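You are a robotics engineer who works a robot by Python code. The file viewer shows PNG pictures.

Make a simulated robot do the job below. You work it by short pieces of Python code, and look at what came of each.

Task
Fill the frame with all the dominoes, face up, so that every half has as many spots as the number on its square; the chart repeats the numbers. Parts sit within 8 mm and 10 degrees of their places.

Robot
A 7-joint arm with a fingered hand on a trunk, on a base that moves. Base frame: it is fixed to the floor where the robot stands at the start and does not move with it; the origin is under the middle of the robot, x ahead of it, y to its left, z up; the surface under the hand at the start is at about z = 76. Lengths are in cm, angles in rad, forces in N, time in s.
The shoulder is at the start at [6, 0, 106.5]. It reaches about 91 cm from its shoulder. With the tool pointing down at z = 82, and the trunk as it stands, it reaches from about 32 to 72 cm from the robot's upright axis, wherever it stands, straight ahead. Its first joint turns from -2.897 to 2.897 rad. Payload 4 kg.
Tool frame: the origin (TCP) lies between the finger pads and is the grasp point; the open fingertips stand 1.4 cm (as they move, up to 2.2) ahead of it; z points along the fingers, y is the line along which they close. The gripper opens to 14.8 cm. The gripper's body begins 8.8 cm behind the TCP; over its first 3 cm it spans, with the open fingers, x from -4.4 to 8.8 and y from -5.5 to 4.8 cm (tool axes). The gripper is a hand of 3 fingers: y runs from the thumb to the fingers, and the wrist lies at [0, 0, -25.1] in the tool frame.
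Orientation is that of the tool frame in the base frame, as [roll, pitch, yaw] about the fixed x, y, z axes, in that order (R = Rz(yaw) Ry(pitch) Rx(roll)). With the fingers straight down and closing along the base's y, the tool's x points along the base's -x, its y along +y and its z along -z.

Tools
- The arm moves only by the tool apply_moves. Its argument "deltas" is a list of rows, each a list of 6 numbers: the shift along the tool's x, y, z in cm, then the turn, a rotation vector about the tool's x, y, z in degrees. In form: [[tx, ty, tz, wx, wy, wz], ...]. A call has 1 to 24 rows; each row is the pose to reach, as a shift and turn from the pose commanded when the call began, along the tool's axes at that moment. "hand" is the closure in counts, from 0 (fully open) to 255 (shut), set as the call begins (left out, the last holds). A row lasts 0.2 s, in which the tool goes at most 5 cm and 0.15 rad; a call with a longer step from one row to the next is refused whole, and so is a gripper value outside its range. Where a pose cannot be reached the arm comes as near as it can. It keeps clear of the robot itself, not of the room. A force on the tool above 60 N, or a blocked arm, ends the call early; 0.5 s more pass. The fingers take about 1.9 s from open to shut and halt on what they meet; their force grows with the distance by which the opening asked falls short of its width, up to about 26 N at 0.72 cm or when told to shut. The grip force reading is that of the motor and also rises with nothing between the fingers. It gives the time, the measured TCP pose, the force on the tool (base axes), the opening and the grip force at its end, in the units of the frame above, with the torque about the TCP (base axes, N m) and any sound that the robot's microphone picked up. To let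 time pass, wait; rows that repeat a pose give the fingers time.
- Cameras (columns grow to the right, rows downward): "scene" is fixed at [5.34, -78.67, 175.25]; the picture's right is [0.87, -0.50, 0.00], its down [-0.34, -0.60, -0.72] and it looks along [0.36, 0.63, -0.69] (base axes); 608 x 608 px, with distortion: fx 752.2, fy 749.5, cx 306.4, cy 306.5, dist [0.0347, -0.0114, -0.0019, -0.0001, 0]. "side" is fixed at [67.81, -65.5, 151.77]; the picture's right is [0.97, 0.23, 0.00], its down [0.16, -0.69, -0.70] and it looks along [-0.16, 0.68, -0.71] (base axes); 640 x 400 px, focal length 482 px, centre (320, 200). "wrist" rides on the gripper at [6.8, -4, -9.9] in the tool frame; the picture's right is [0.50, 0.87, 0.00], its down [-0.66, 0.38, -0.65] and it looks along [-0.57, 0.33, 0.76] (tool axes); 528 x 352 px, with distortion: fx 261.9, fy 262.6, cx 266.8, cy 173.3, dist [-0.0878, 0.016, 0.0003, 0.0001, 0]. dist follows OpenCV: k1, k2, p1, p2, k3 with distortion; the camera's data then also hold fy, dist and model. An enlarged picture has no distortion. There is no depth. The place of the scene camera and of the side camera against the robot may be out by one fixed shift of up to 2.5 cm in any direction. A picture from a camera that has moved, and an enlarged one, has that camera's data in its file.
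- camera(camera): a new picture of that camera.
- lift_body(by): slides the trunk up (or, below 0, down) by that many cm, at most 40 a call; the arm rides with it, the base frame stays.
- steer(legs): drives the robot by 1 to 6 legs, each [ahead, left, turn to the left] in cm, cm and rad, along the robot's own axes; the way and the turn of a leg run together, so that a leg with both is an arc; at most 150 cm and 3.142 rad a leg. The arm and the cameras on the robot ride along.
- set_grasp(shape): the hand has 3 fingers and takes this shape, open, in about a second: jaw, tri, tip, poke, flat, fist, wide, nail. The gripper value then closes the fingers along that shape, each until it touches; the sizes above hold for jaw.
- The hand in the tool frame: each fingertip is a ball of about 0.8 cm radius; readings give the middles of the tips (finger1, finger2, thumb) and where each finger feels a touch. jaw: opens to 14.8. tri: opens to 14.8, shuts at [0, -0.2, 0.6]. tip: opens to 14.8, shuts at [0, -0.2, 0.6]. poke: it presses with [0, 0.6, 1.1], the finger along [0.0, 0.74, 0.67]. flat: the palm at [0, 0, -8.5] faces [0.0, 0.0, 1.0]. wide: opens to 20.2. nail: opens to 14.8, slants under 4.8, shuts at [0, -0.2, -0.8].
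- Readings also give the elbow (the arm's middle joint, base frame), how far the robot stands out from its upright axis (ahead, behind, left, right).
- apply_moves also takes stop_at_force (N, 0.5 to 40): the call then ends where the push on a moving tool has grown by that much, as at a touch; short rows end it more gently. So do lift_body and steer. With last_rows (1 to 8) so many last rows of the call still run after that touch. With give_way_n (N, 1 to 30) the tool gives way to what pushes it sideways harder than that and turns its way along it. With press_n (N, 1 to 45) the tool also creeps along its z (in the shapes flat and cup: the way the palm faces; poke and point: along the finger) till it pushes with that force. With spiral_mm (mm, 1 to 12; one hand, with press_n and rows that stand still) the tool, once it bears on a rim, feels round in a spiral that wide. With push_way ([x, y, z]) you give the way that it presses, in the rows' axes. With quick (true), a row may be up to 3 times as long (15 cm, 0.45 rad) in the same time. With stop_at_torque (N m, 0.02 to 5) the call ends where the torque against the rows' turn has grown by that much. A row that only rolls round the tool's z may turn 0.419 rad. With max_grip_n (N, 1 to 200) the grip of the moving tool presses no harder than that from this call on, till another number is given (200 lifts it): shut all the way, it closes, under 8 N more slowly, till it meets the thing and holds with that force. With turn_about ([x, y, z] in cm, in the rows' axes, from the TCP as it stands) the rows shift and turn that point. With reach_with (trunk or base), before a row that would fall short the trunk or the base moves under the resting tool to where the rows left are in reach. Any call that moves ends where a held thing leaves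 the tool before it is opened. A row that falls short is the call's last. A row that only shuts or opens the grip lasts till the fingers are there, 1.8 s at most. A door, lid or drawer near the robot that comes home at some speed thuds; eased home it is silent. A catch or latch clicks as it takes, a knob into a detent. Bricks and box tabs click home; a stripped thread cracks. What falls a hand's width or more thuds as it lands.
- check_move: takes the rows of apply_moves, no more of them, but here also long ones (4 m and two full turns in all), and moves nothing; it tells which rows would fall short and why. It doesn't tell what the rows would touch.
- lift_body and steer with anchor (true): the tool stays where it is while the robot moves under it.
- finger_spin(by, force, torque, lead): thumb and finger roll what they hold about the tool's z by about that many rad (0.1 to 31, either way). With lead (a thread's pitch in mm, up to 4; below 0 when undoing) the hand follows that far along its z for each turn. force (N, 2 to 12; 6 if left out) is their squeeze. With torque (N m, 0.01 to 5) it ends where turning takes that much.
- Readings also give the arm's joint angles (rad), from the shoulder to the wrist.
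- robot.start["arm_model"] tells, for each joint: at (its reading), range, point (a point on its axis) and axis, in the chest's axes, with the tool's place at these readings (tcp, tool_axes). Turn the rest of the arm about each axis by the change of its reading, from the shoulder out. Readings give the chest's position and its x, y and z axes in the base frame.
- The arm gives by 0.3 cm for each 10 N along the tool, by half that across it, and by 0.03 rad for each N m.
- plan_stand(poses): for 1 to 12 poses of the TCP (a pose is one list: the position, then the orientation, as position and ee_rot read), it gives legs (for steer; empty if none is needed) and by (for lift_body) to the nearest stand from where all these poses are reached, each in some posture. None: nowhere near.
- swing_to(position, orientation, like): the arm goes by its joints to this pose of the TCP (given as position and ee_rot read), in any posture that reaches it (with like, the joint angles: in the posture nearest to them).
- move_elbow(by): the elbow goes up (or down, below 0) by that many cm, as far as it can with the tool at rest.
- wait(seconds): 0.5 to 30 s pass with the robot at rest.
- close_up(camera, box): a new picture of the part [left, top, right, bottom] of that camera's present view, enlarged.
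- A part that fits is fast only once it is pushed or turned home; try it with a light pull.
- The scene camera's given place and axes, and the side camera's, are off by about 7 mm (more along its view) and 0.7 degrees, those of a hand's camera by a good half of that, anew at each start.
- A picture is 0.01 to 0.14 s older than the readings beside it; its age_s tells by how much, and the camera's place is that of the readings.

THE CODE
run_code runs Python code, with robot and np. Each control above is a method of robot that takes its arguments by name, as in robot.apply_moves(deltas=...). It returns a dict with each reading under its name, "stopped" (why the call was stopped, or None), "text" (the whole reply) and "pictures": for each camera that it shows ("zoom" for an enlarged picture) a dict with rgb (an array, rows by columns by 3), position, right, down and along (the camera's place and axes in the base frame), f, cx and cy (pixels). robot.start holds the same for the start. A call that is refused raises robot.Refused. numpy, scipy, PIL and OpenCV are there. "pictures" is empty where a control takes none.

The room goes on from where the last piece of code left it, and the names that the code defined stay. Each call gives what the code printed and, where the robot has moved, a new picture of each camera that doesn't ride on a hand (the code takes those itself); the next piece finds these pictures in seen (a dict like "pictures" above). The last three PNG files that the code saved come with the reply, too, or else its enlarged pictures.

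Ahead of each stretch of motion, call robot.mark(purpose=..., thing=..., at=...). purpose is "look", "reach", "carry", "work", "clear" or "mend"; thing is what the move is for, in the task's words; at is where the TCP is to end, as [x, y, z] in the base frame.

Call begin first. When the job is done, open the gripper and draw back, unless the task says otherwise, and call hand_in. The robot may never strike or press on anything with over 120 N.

Request:
begin()

```text
The code runs in /workdir/runs/start0.
time_s: 0.0
position: [38.78, -7.28, 108.25]
ee_rot: [-3.141, 0.001, -3.141]
contact_force: [-0.7, 0.0, 0.5]
torque: [0.01, -0.01, 0.04]
grip_width: 14.79
grasp_force: 0.0
shape: jaw
fingertips: [[7.08, 4.1, 0.54], [-7.07, 4.12, 0.57], [-0.05, -8.15, 0.6]]
joint angles: [-0.058, -0.052, -0.264, 1.951, -0.014, 1.241, -1.772]
elbow: [7.99, -0.68, 140.27]
trunk travel left (down, up): [-50.0, 9.0]
robot x, y, heading: [-0.51, -0.13, -0.001]
stands out: [47.2, 28.5, 31.8, 26.1]
chest position: [-0.01, 0.03, 106.49]
chest axes: [[1.0, 0.0, 0.0], [0.0, 1.0, -0.0001], [0.0, 0.0001, 1.0]]
at 0 s; pictures: scene, side
```

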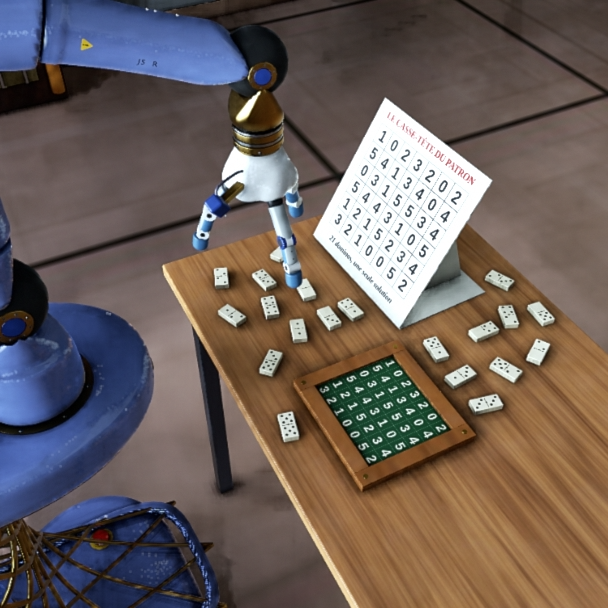

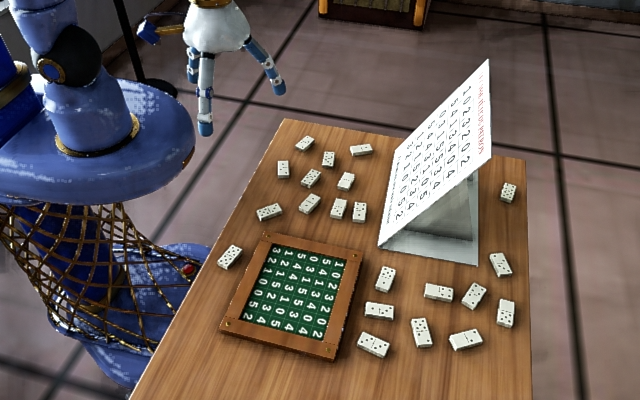

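```python
import numpy as np, cv2
from PIL import Image
print({k:(v if k not in('pictures','text') else '..') for k,v in robot.start.items()})
for n,p in robot.start['pictures'].items():
    print(n,{k:v for k,v in p.items() if k!='rgb'})
r=robot.close_up(camera='scene',box=[300,85,510,335]); Image.fromarray(r['pictures']['zoom']['rgb']).save('a.png')
print({k:v for k,v in r['pictures']['zoom'].items() if k!='rgb'}, r['pictures']['zoom']['rgb'].shape)
r=robot.close_up(camera='scene',box=[285,330,485,500]); Image.fromarray(r['pictures']['zoom']['rgb']).save('b.png')
r=robot.close_up(camera='side',box=[210,220,380,370]); Image.fromarray(r['pictures']['zoom']['rgb']).save('c.png')
```

```text
{'stopped': None, 'text': '..', 'time_s': 0.0, 'position': [38.78, -7.28, 108.25], 'ee_rot': [-3.141, 0.001, -3.141], 'contact_force': [-0.7, 0.0, 0.5], 'torque': [0.01, -0.01, 0.04], 'grip_width': 14.79, 'grasp_force': 0.0, 'shape': 'jaw', 'fingertips': [[7.08, 4.1, 0.54], [-7.07, 4.12, 0.57], [-0.05, -8.15, 0.6]], 'joint angles': [-0.058, -0.052, -0.264, 1.951, -0.014, 1.241, -1.772], 'elbow': [7.99, -0.68, 140.27], 'trunk travel left (down, up)': [-50.0, 9.0], 'robot x, y, heading': [-0.51, -0.13, -0.001], 'stands out': [47.2, 28.5, 31.8, 26.1], 'chest position': [-0.01, 0.03, 106.49], 'chest axes': [[1.0, 0.0, 0.0], [0.0, 1.0, -0.0001], [0.0, 0.0001, 1.0]], 'pictures': '..', 'arm_model': {'at': [-0.05777, -0.05288, -0.26389, 1.95093, -0.01449, 1.2418, -1.77186], 'range': [[-2.86234, 2.86234], [-1.46608, 2.05949], [-2.56563, 2.56563], [0.03491, 2.56563], [-2.86234, 2.86234], [-2.00713, 2.00713], [-3.00197, 3.00197]], 'point': [[6.0, 0.0, -16.17], [6.0, -0.01, 0.02], [5.47, -0.04, 10.1], [7.79, -0.86, 33.82], [18.53, -3.1, 33.93], [38.93, -7.26, 26.82], [38.93, -7.26, 19.82]], 'axis':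 [[0.0, 0.0001, -1.0], [-0.0577, 0.9983, 0.0001], [-0.0527, -0.0031, 0.9986], [0.2043, 0.9788, 0.0138], [0.9273, -0.189, -0.3231], [0.1997, 0.9799, 0.0001], [0.0001, 0.0001, -1.0]], 'slides': [False, False, False, False, False, False, False], 'tcp': [38.93, -7.25, 1.76], 'tool_axes': [[-1.0, 0.0001, -0.0001], [0.0001, 1.0, 0.0001], [0.0001, 0.0001, -1.0]]}}
scene {'position': array([  5.34, -78.67, 175.25]), 'right': array([ 0.8685, -0.4956,  0.    ]), 'down': array([-0.3434, -0.6018, -0.7211]), 'along': array([ 0.3574,  0.6263, -0.6928]), 'f': 752.2, 'cx': 306.4, 'cy': 306.5, 'fy': 749.5, 'dist': array([ 0.0347, -0.0114, -0.0019, -0.0001,  0.    ]), 'model': 'radial', 'age_s': 0.038}
wrist {'position': array([ 32.2 , -11.25, 118.26]), 'right': array([-4.983e-01,  8.670e-01,  7.000e-04]), 'down': array([0.6566, 0.3769, 0.6534]), 'along': array([ 0.5662,  0.3261, -0.757 ]), 'f': 261.9, 'cx': 266.8, 'cy': 173.3, 'fy': 262.6, 'dist': array([-0.0878,  0.016 ,  0.0003,  0.0001,  0.    ]), 'model': 'radial', 'age_s': 0.033}
side {'position': array([ 67.81, -65.5 , 151.77]), 'right': array([0.9737, 0.2278, 0.    ]), 'down': array([ 0.1625, -0.6945, -0.7009]), 'along': array([-0.1597,  0.6824, -0.7133]), 'f': 481.8, 'cx': 320.0, 'cy': 200.0, 'age_s': 0.052}
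{'position': array([  5.34, -78.67, 175.25]), 'right': array([ 0.8685, -0.4956,  0.    ]), 'down': array([-0.3434, -0.6018, -0.7211]), 'along': array([ 0.3574,  0.6263, -0.6928]), 'f': 1830.2, 'cx': 64.5, 'cy': 538.2, 'age_s': 0.038} (608, 608, 3)
at 0 s; pictures: a.png, b.png, c.png
```

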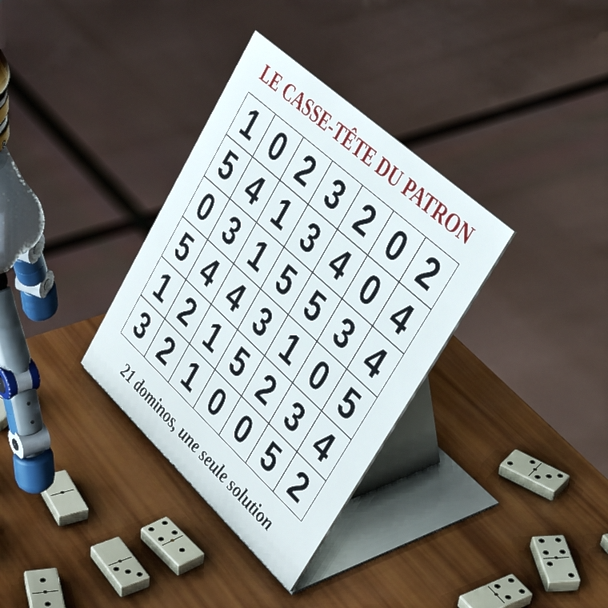

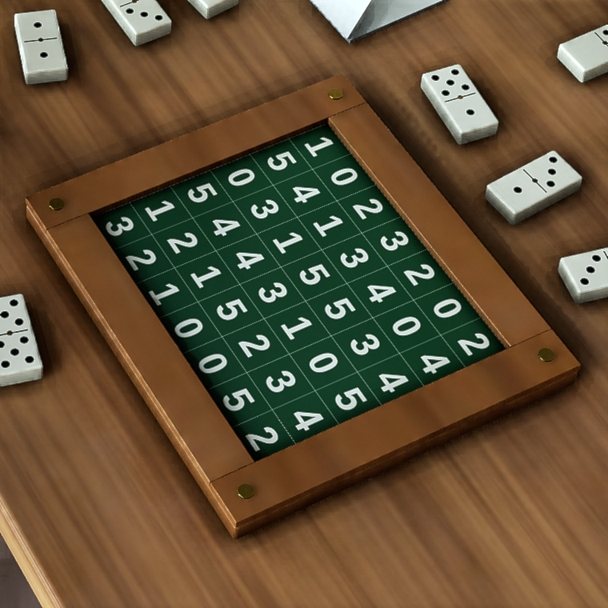

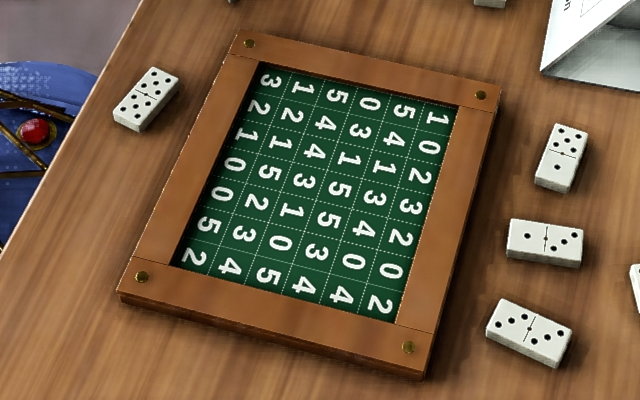

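```python
G=[[1,0,2,3,2,0,2],[5,4,1,3,4,0,4],[0,3,1,5,5,3,4],[5,4,4,3,1,0,5],[1,2,1,5,2,3,4],[3,2,1,0,0,5,2]]
sols=[]
def solve(cov,used,cur):
    for r in range(6):
        for c in range(7):
            if (r,c) not in cov:
                for (r2,c2) in((r,c+1),(r+1,c)):
                    if r2<6 and c2<7 and (r2,c2) not in cov:
                        k=tuple(sorted((G[r][c],G[r2][c2])))
                        if k not in used:
                            solve(cov|{(r,c),(r2,c2)},used|{k},cur+[(k,(r,c),(r2,c2))])
                return
    sols.append(cur)
solve(frozenset(),frozenset(),[])
print(len(sols))
for s in sols[0]: print(s)
M=[['']*7 for _ in range(6)]
for i,(k,a,b) in enumerate(sols[0]):
    M[a[0]][a[1]]=M[b[0]][b[1]]='%d%d'%k
for r in M: print(r)
r=robot.close_up(camera='side',box=[245,125,395,230]); Image.fromarray(r['pictures']['zoom']['rgb']).save('a.png')
r=robot.close_up(camera='side',box=[345,240,535,370]); Image.fromarray(r['pictures']['zoom']['rgb']).save('b.png')
Image.fromarray(robot.start['pictures']['wrist']['rgb']).resize((1056,704),Image.LANCZOS).save('c.png')
```

```text
1
((1, 5), (0, 0), (1, 0))
((0, 4), (0, 1), (1, 1))
((1, 2), (0, 2), (1, 2))
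((3, 3), (0, 3), (1, 3))
((2, 4), (0, 4), (1, 4))
((0, 2), (0, 5), (0, 6))
((0, 3), (1, 5), (2, 5))
((4, 4), (1, 6), (2, 6))
((0, 5), (2, 0), (3, 0))
((3, 4), (2, 1), (3, 1))
((1, 4), (2, 2), (3, 2))
((5, 5), (2, 3), (2, 4))
((3, 5), (3, 3), (4, 3))
((0, 1), (3, 4), (3, 5))
((4, 5), (3, 6), (4, 6))
((1, 3), (4, 0), (5, 0))
((2, 2), (4, 1), (5, 1))
((1, 1), (4, 2), (5, 2))
((2, 3), (4, 4), (4, 5))
((0, 0), (5, 3), (5, 4))
((2, 5), (5, 5), (5, 6))
['15', '04', '12', '33', '24', '02', '02']
['15', '04', '12', '33', '24', '03', '44']
['05', '34', '14', '55', '55', '03', '44']
['05', '34', '14', '35', '01', '01', '45']
['13', '22', '11', '35', '23', '23', '45']
['13', '22', '11', '00', '00', '25', '25']
at 0 s; pictures: a.png, b.png, c.png
```

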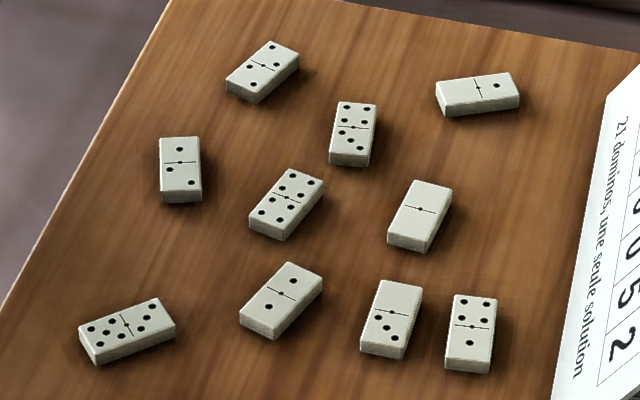

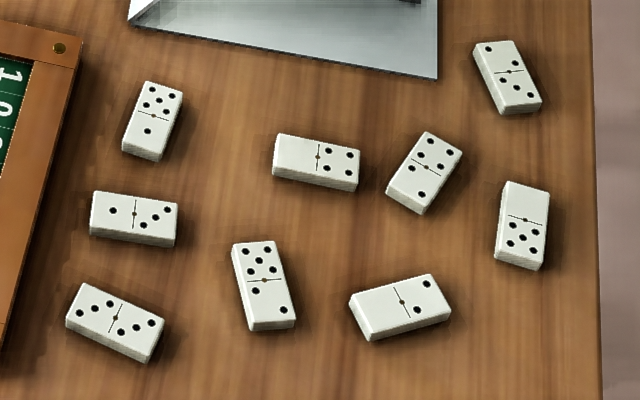

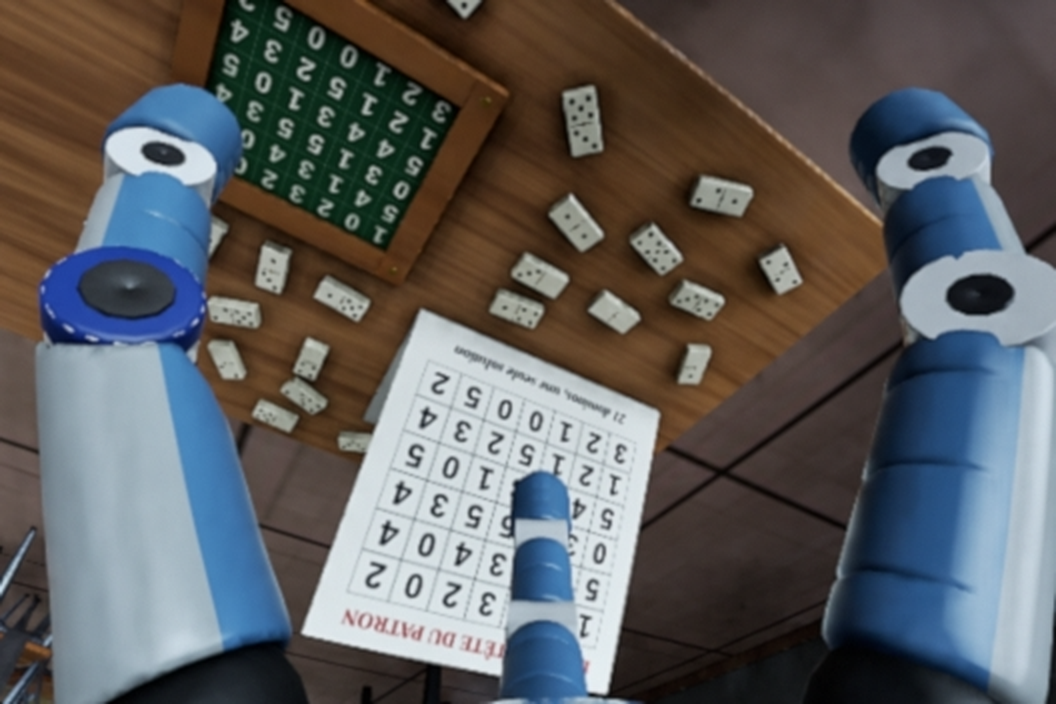

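```python
from scipy.spatial.transform import Rotation as Rot
def camR(p): return np.array([p['right'],p['down'],p['along']],float)
def proj(p,X):
    X=np.asarray(X,float); d=(X-np.array(p['position']))@camR(p).T
    x=d[...,0]/d[...,2]; y=d[...,1]/d[...,2]
    if 'dist' in p and p['dist'] is not None:
        k1,k2,p1,p2,k3=p['dist']; r2=x*x+y*y; rad=1+k1*r2+k2*r2**2+k3*r2**3
        x,y=x*rad+2*p1*x*y+p2*(r2+2*x*x), y*rad+p1*(r2+2*y*y)+2*p2*x*y
    return np.stack([p['f']*x+p['cx'],p.get('fy',p['f'])*y+p['cy']],-1)
def ray(p,uv):
    uv=np.asarray(uv,float)
    x=(uv[...,0]-p['cx'])/p['f']; y=(uv[...,1]-p['cy'])/p.get('fy',p['f'])
    if 'dist' in p and p['dist'] is not None:
        k1,k2,p1,p2,k3=p['dist']; x0,y0=x.copy(),y.copy()
        for _ in range(20):
            r2=x*x+y*y; rad=1+k1*r2+k2*r2**2+k3*r2**3
            x,y=(x0-2*p1*x*y-p2*(r2+2*x*x))/rad,(y0-p1*(r2+2*y*y)-2*p2*x*y)/rad
    return np.stack([x,y,np.ones_like(x)],-1)@camR(p)
def onz(p,uv,z):
    d=ray(p,uv); o=np.array(p['position']); t=(z-o[2])/d[...,2]
    return o+d*t[...,None]
def rect(p,x0,x1,y0,y1,z,s=10):
    # image: up=+x, left=+y
    H=int(round((x1-x0)*s)); W=int(round((y1-y0)*s))
    vv,uu=np.mgrid[0:H,0:W]
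    X=np.stack([x1-vv/s,y1-uu/s,np.full(vv.shape,z)],-1)
    m=proj(p,X).astype(np.float32)
    return cv2.remap(p['rgb'],m[...,0],m[...,1],cv2.INTER_CUBIC)
def grid(im,x0,x1,y0,y1,s,step=10):
    im=im.copy()
    for x in range(int(np.ceil(x0/step)*step),int(x1)+1,step):
        v=int((x1-x)*s); cv2.line(im,(0,v),(im.shape[1],v),(255,255,0),1); cv2.putText(im,str(x),(2,v-2),0,0.45,(255,255,0),1)
    for y in range(int(np.ceil(y0/step)*step),int(y1)+1,step):
        u=int((y1-y)*s); cv2.line(im,(u,0),(u,im.shape[0]),(255,255,0),1); cv2.putText(im,str(y),(u+2,12),0,0.45,(255,255,0),1)
    return im
P0=robot.start['pictures']
for n,f in zip(['scene','side','wrist'],'abc'):
    Image.fromarray(grid(rect(P0[n],20,90,-40,45,77,12),20,90,-40,45,12)).save(f+'.png')
```

```text
at 0 s; pictures: a.png, b.png, c.png
```

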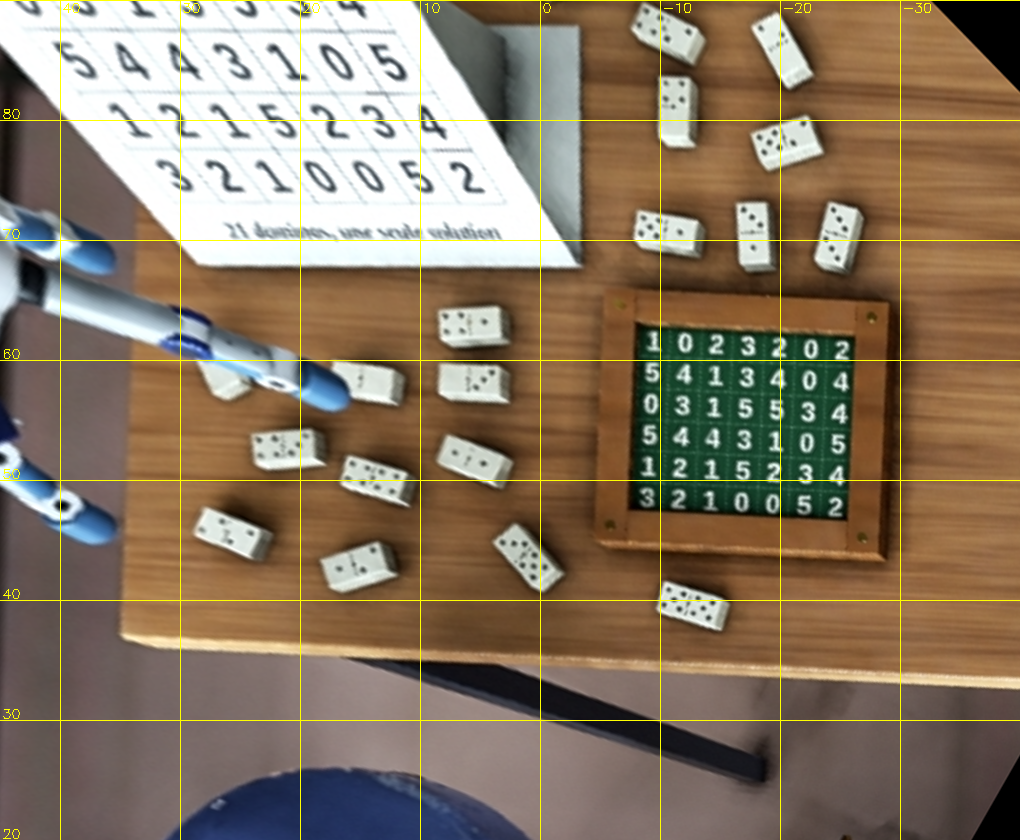

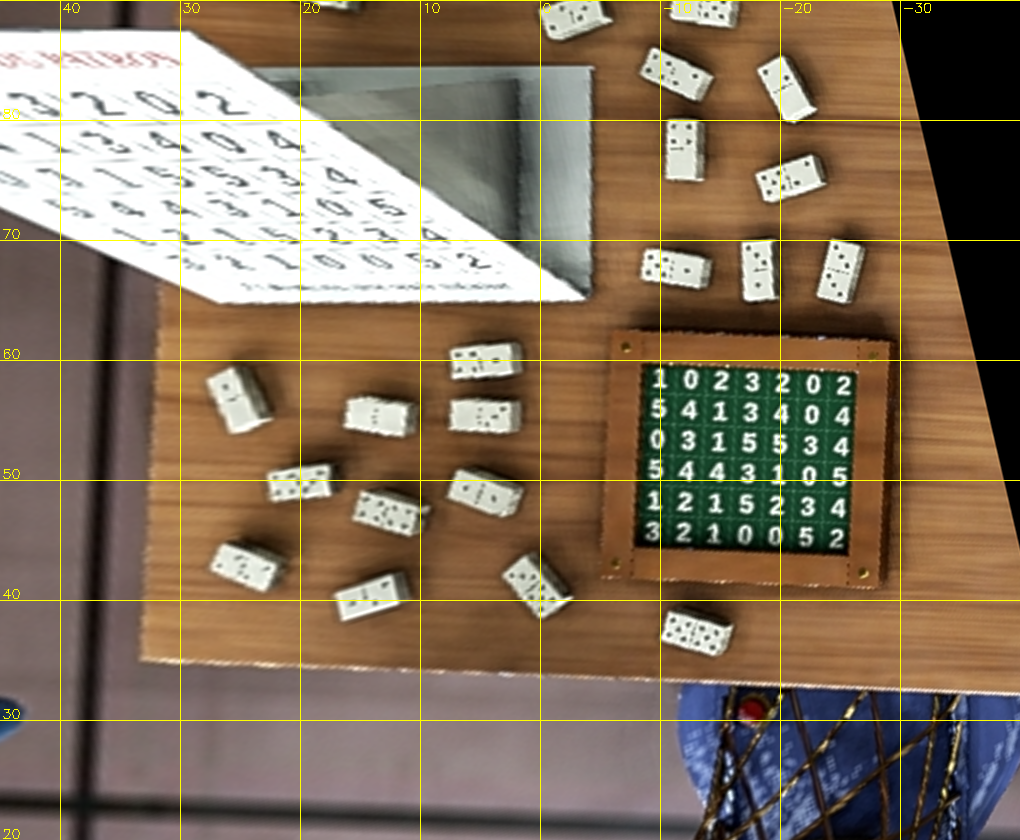

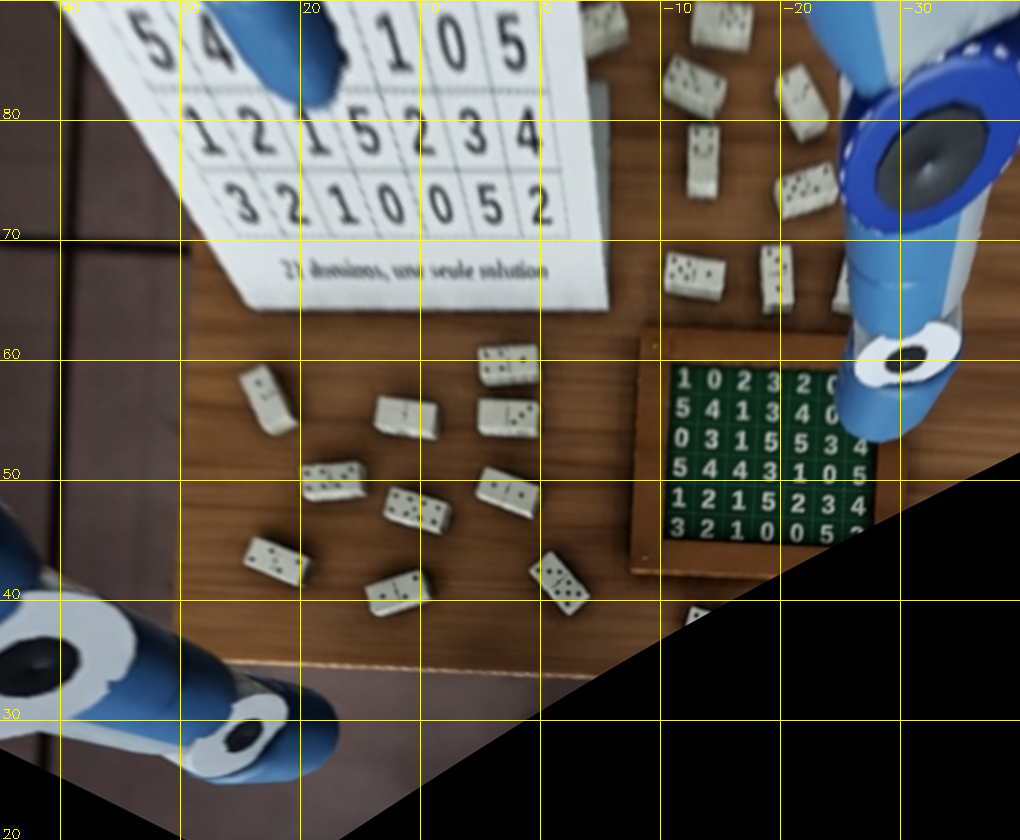

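```python
SZ={'scene':(608,608),'side':(640,400),'wrist':(528,352)}
def mosaic(cam,box,base=None,k=6):
    """undistorted virtual pinhole picture at k times, covering box (pixels of the normal view)"""
    W,H=SZ[cam]; tw,th=W/k,H/k
    if base is None: base=robot.camera(camera=cam)['pictures'][cam]
    l,t,r,b=box
    l=max(l,0);t=max(t,0);r=min(r,W);b=min(b,H)
    nx=max(1,int(np.ceil((r-l)/(tw*0.85)))); ny=max(1,int(np.ceil((b-t)/(th*0.85))))
    xs=np.linspace(l,max(l,r-tw),nx) if nx>1 else [(l+r-tw)/2]; ys=np.linspace(t,max(t,b-th),ny) if ny>1 else [(t+b-th)/2]
    tiles=[]
    for y in ys:
        for x in xs:
            x=min(max(x,0),W-tw); y=min(max(y,0),H-th)
            z=robot.close_up(camera=cam,box=[int(round(x)),int(round(y)),int(round(x+tw)),int(round(y+th))])['pictures']['zoom']
            tiles.append(z)
    f=base['f']*k
    cs=[]
    for z in tiles:
        h,w=z['rgb'].shape[:2]
        cs+= [((-z['cx'])/z['f'],(-z['cy'])/z['f']),((w-z['cx'])/z['f'],(h-z['cy'])/z['f'])]
    cs=np.array(cs); lo=cs.min(0); hi=cs.max(0)
    Wm,Hm=[int(v) for v in (hi-lo)*f]; cx,cy=-lo*f
    acc=np.zeros((Hm,Wm,3),np.float32); wt=np.zeros((Hm,Wm),np.float32)
    for z in tiles:
        h,w=z['rgb'].shape[:2]; s=f/z['f']
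        A=np.array([[s,0,cx-s*z['cx']+0.5*(s-1)],[0,s,cy-s*z['cy']+0.5*(s-1)]])
        wy=np.minimum(np.arange(h),np.arange(h)[::-1]); wx=np.minimum(np.arange(w),np.arange(w)[::-1])
        ww=(np.minimum.outer(wy,wx).astype(np.float32))**2+1e-3
        wi=cv2.warpAffine(ww,A,(Wm,Hm)); acc+=cv2.warpAffine(z['rgb'].astype(np.float32),A,(Wm,Hm),borderMode=cv2.BORDER_REPLICATE)*wi[...,None]; wt+=wi
    im=(acc/np.maximum(wt,1e-6)[...,None]).clip(0,255).astype(np.uint8)
    z=tiles[0]
    return dict(rgb=im,position=np.array(z['position']),right=z['right'],down=z['down'],along=z['along'],f=f,cx=cx-0.5,cy=cy-0.5,cam=cam,tiles=[{k:v for k,v in z.items() if k in('f','cx','cy')} for z in tiles])
import time
t=time.time()
Mscene=mosaic('scene',[190,235,570,500]); print(time.time()-t)
Mside=mosaic('side',[205,125,535,375]); print(time.time()-t)
Mw0=mosaic('wrist',[70,0,420,240],k=4); print(time.time()-t)
for m,f in zip((Mscene,Mside,Mw0),'abc'):
    print(m['rgb'].shape,m['f'],m['cx'],m['cy'],m['tiles'][:2]); Image.fromarray(m['rgb']).save(f+'.png')
```

```text
18.604593753814697
30.79543709754944
40.49844741821289
(1598, 2277, 3) 4513.200000000001 698.5336821567934 431.21487636444647 [{'f': 4514.0, 'cx': 698.9, 'cy': 430.1}, {'f': 4514.0, 'cx': 279.1, 'cy': 430.1}]
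(1500, 1981, 3) 2890.8 690.1403003754695 449.541802252816 [{'f': 2876.4, 'cx': 687.2, 'cy': 447.8}, {'f': 2876.4, 'cx': 245.4, 'cy': 447.8}]
(1041, 1531, 3) 1047.6 864.2222967770322 753.1359036409634 [{'f': 909.1, 'cx': 750.4, 'cy': 654.0}, {'f': 951.9, 'cx': 487.0, 'cy': 666.2}]
at 0 s; pictures: b.png, c.png
```

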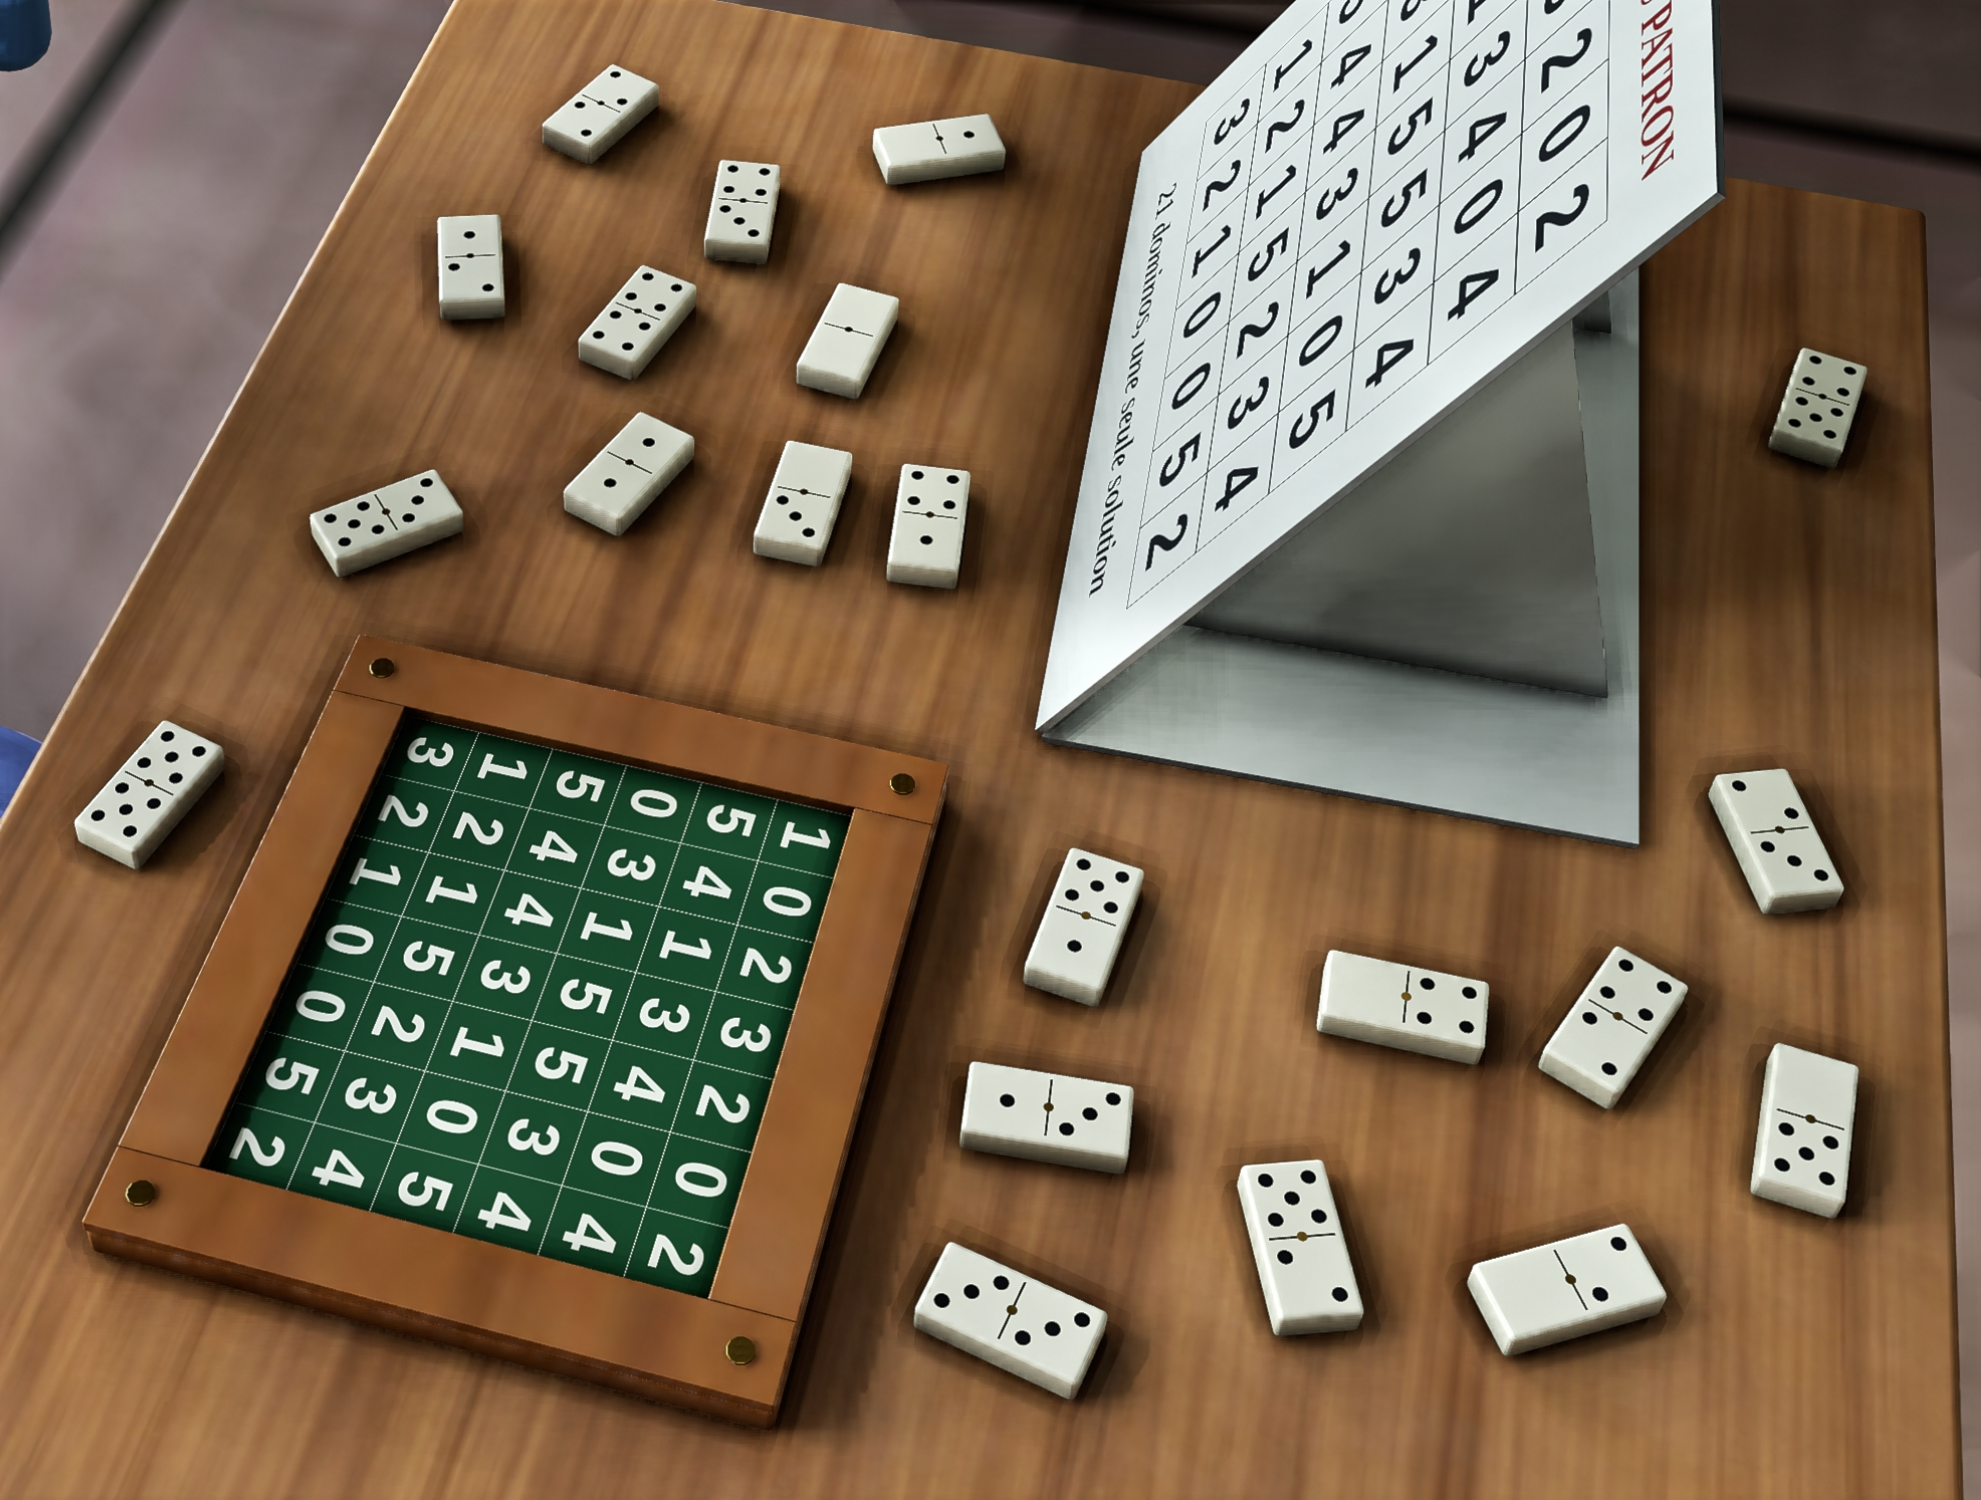

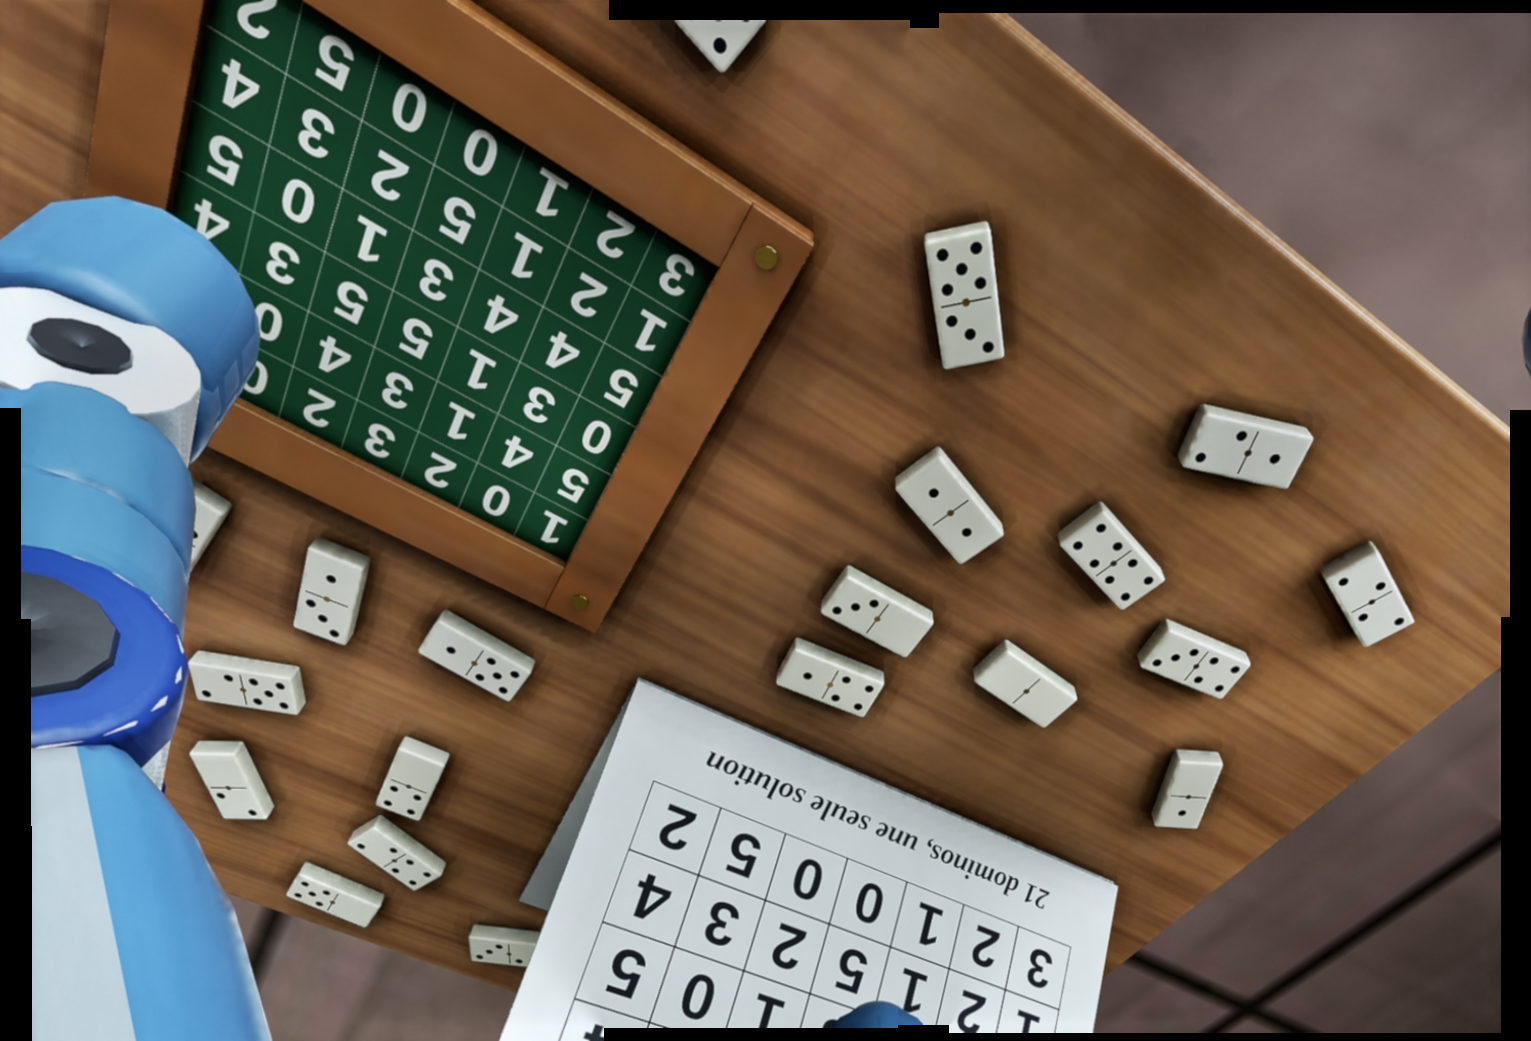

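```python
import pickle
pickle.dump((Mscene,Mside,Mw0),open('m0.pkl','wb'))
Image.fromarray(Mscene['rgb']).resize((1708,1199),Image.LANCZOS).save('a.png')
# rough centres in the side mosaic: name -> (centre px, px of a point toward the HIGH half)
side_guess={'22':((600,103),(618,86)),'01':((940,138),(968,134)),'34':((743,200),(747,180)),'12':((470,255),(471,277)),
'44':((638,310),(654,291)),'00':((848,328),(860,305)),'11':((629,462),(648,442)),'03':((804,492),(795,516)),'14':((930,514),(933,490)),
'35':((386,511),(354,524)),'55':((149,782),(172,757)),'45':((1822,396),(1816,417)),'23':((1780,829),(1794,860)),'15':((1086,915),(1097,885)),
'04':((1406,996),(1447,1005)),'24':((1618,1015),(1636,990)),'05':((1811,1119),(1806,1153)),'13':((1048,1107),(1090,1113)),'25':((1302,1236),(1291,1198)),
'02':((1570,1279),(1609,1268)),'33':((1012,1309),(1052,1328))}
def spots(m,amin=25,amax=500):
    g=m['rgb'].astype(np.float32).mean(2)
    bg=cv2.morphologyEx(g,cv2.MORPH_CLOSE,cv2.getStructuringElement(cv2.MORPH_ELLIPSE,(25,25)))
    d=((g<0.5*bg)&(bg>130)).astype(np.uint8)
    n,lab,st,cen=cv2.connectedComponentsWithStats(d)
    out=[]
    for i in range(1,n):
        a=st[i,4]
        if amin<a<amax:
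            x,y,w,h=st[i,:4]
            if max(w,h)/min(w,h)<2.2 and a/(w*h)>0.6:
                sl=(slice(max(y-2,0),y+h+2),slice(max(x-2,0),x+w+2))
                mk=cv2.dilate((lab[sl]==i).astype(np.uint8),np.ones((3,3),np.uint8))
                ww=np.clip((0.8*bg[sl]-g[sl])/bg[sl],0,0.5)*mk
                yy,xx=np.mgrid[sl[0].start:sl[0].start+ww.shape[0],sl[1].start:sl[1].start+ww.shape[1]]
                out.append(((xx*ww).sum()/ww.sum(),(yy*ww).sum()/ww.sum()))
    return np.array(out)
S=spots(Mside); W=onz(Mside,S,77)
for k,(c,h) in side_guess.items():
    c=onz(Mside,c,77); h=onz(Mside,h,77); u=(h-c)[:2]; u/=np.linalg.norm(u); v=np.array([-u[1],u[0]])
    d=(W-c)[:,:2]; l=np.stack([d@u,d@v],1); sel=(abs(l[:,0])<2.4)&(abs(l[:,1])<1.2)
    print(k,c[:2].round(1),np.degrees(np.arctan2(u[1],u[0])).round(),l[sel].round(2).tolist())
```

```text
22 [42.9 24.6] 70.0 [[1.92, 0.55], [0.58, -0.68], [-0.54, 0.65], [-1.89, -0.58]]
01 [56.9 25.6] 26.0 [[1.2, -0.01]]
34 [50. 20.] 95.0 [[1.87, 0.67], [1.87, -0.61], [0.58, 0.66], [0.59, -0.62], [-0.61, 0.64], [-1.24, -0.0], [-1.89, -0.64]]
12 [40.3 14.4] -72.0 [[-1.21, -0.0], [0.62, -0.65], [1.91, 0.61]]
44 [47.4 12.8] 74.0 [[1.83, 0.64], [1.82, -0.64], [0.55, 0.64], [0.54, -0.64], [-0.64, 0.64], [-0.65, -0.64], [-1.91, 0.64], [-1.92, -0.64]]
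00 [55.4 13.7] 82.0 [[-0.04, -0.02]]
11 [49.1  4.9] 70.0 [[1.23, -0.01], [-1.23, -0.0]]
03 [55.5  4.9] -93.0 [[0.59, -0.65], [1.21, -0.0], [1.84, 0.65]]
14 [60.1  4.8] 95.0 [[1.86, 0.63], [1.84, -0.64], [0.59, 0.65], [0.57, -0.62], [-1.25, 0.03]]
35 [41.2  0.6] -137.0 [[-1.86, -0.56], [-1.2, 0.06], [0.6, -0.65], [1.87, -0.7], [-0.54, 0.67], [1.25, -0.03], [0.64, 0.63], [1.92, 0.58]]
55 [ 37.4 -12.8] 72.0 [[1.82, 0.69], [1.86, -0.59], [1.2, 0.03], [0.55, 0.66], [0.58, -0.62], [-0.64, 0.62], [-0.61, -0.66], [-1.26, -0.04], [-1.91, 0.58], [-1.88, -0.7]]
45 [91.1 18.3] -102.0 [[-1.88, -0.59], [-1.84, 0.68], [-0.61, -0.61], [-0.57, 0.65], [0.58, -0.64], [0.62, 0.63], [1.24, -0.02], [1.85, -0.67], [1.89, 0.6]]
23 [89.  -2.6] -71.0 [[-1.84, -0.7], [-0.59, 0.59], [0.62, -0.65], [1.25, -0.01], [1.87, 0.63]]
15 [ 67.8 -11. ] 81.0 [[1.86, 0.63], [1.84, -0.64], [1.21, 0.0], [0.59, 0.64], [0.57, -0.63], [-1.25, 0.02]]
04 [ 77.7 -11.8] -2.0 [[0.58, 0.63], [1.85, 0.64], [0.59, -0.64], [1.86, -0.63]]
24 [ 84. -11.] 63.0 [[1.8, 0.67], [1.83, -0.6], [0.54, 0.64], [0.56, -0.62], [-0.65, 0.62], [-1.89, -0.67]]
05 [ 89.6 -13.4] -99.0 [[0.61, -0.65], [0.58, 0.62], [1.23, 0.0], [1.87, -0.61], [1.85, 0.65]]
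13 [ 67.6 -18.2] 4.0 [[1.87, 0.6], [-1.22, 0.04], [1.23, -0.02], [0.58, -0.64]]
25 [ 75.3 -20.7] 110.0 [[1.85, -0.67], [1.88, 0.6], [1.23, -0.02], [0.58, -0.64], [0.61, 0.63], [-0.58, 0.66], [-1.88, -0.58]]
02 [ 82.8 -20.3] 29.0 [[1.86, 0.62], [0.59, -0.64]]
33 [ 67.6 -24.8] -15.0 [[-0.61, 0.6], [-1.24, -0.04], [-1.86, -0.69], [1.84, 0.63], [1.22, -0.01], [0.6, -0.65]]
at 0 s; pictures: a.png
```

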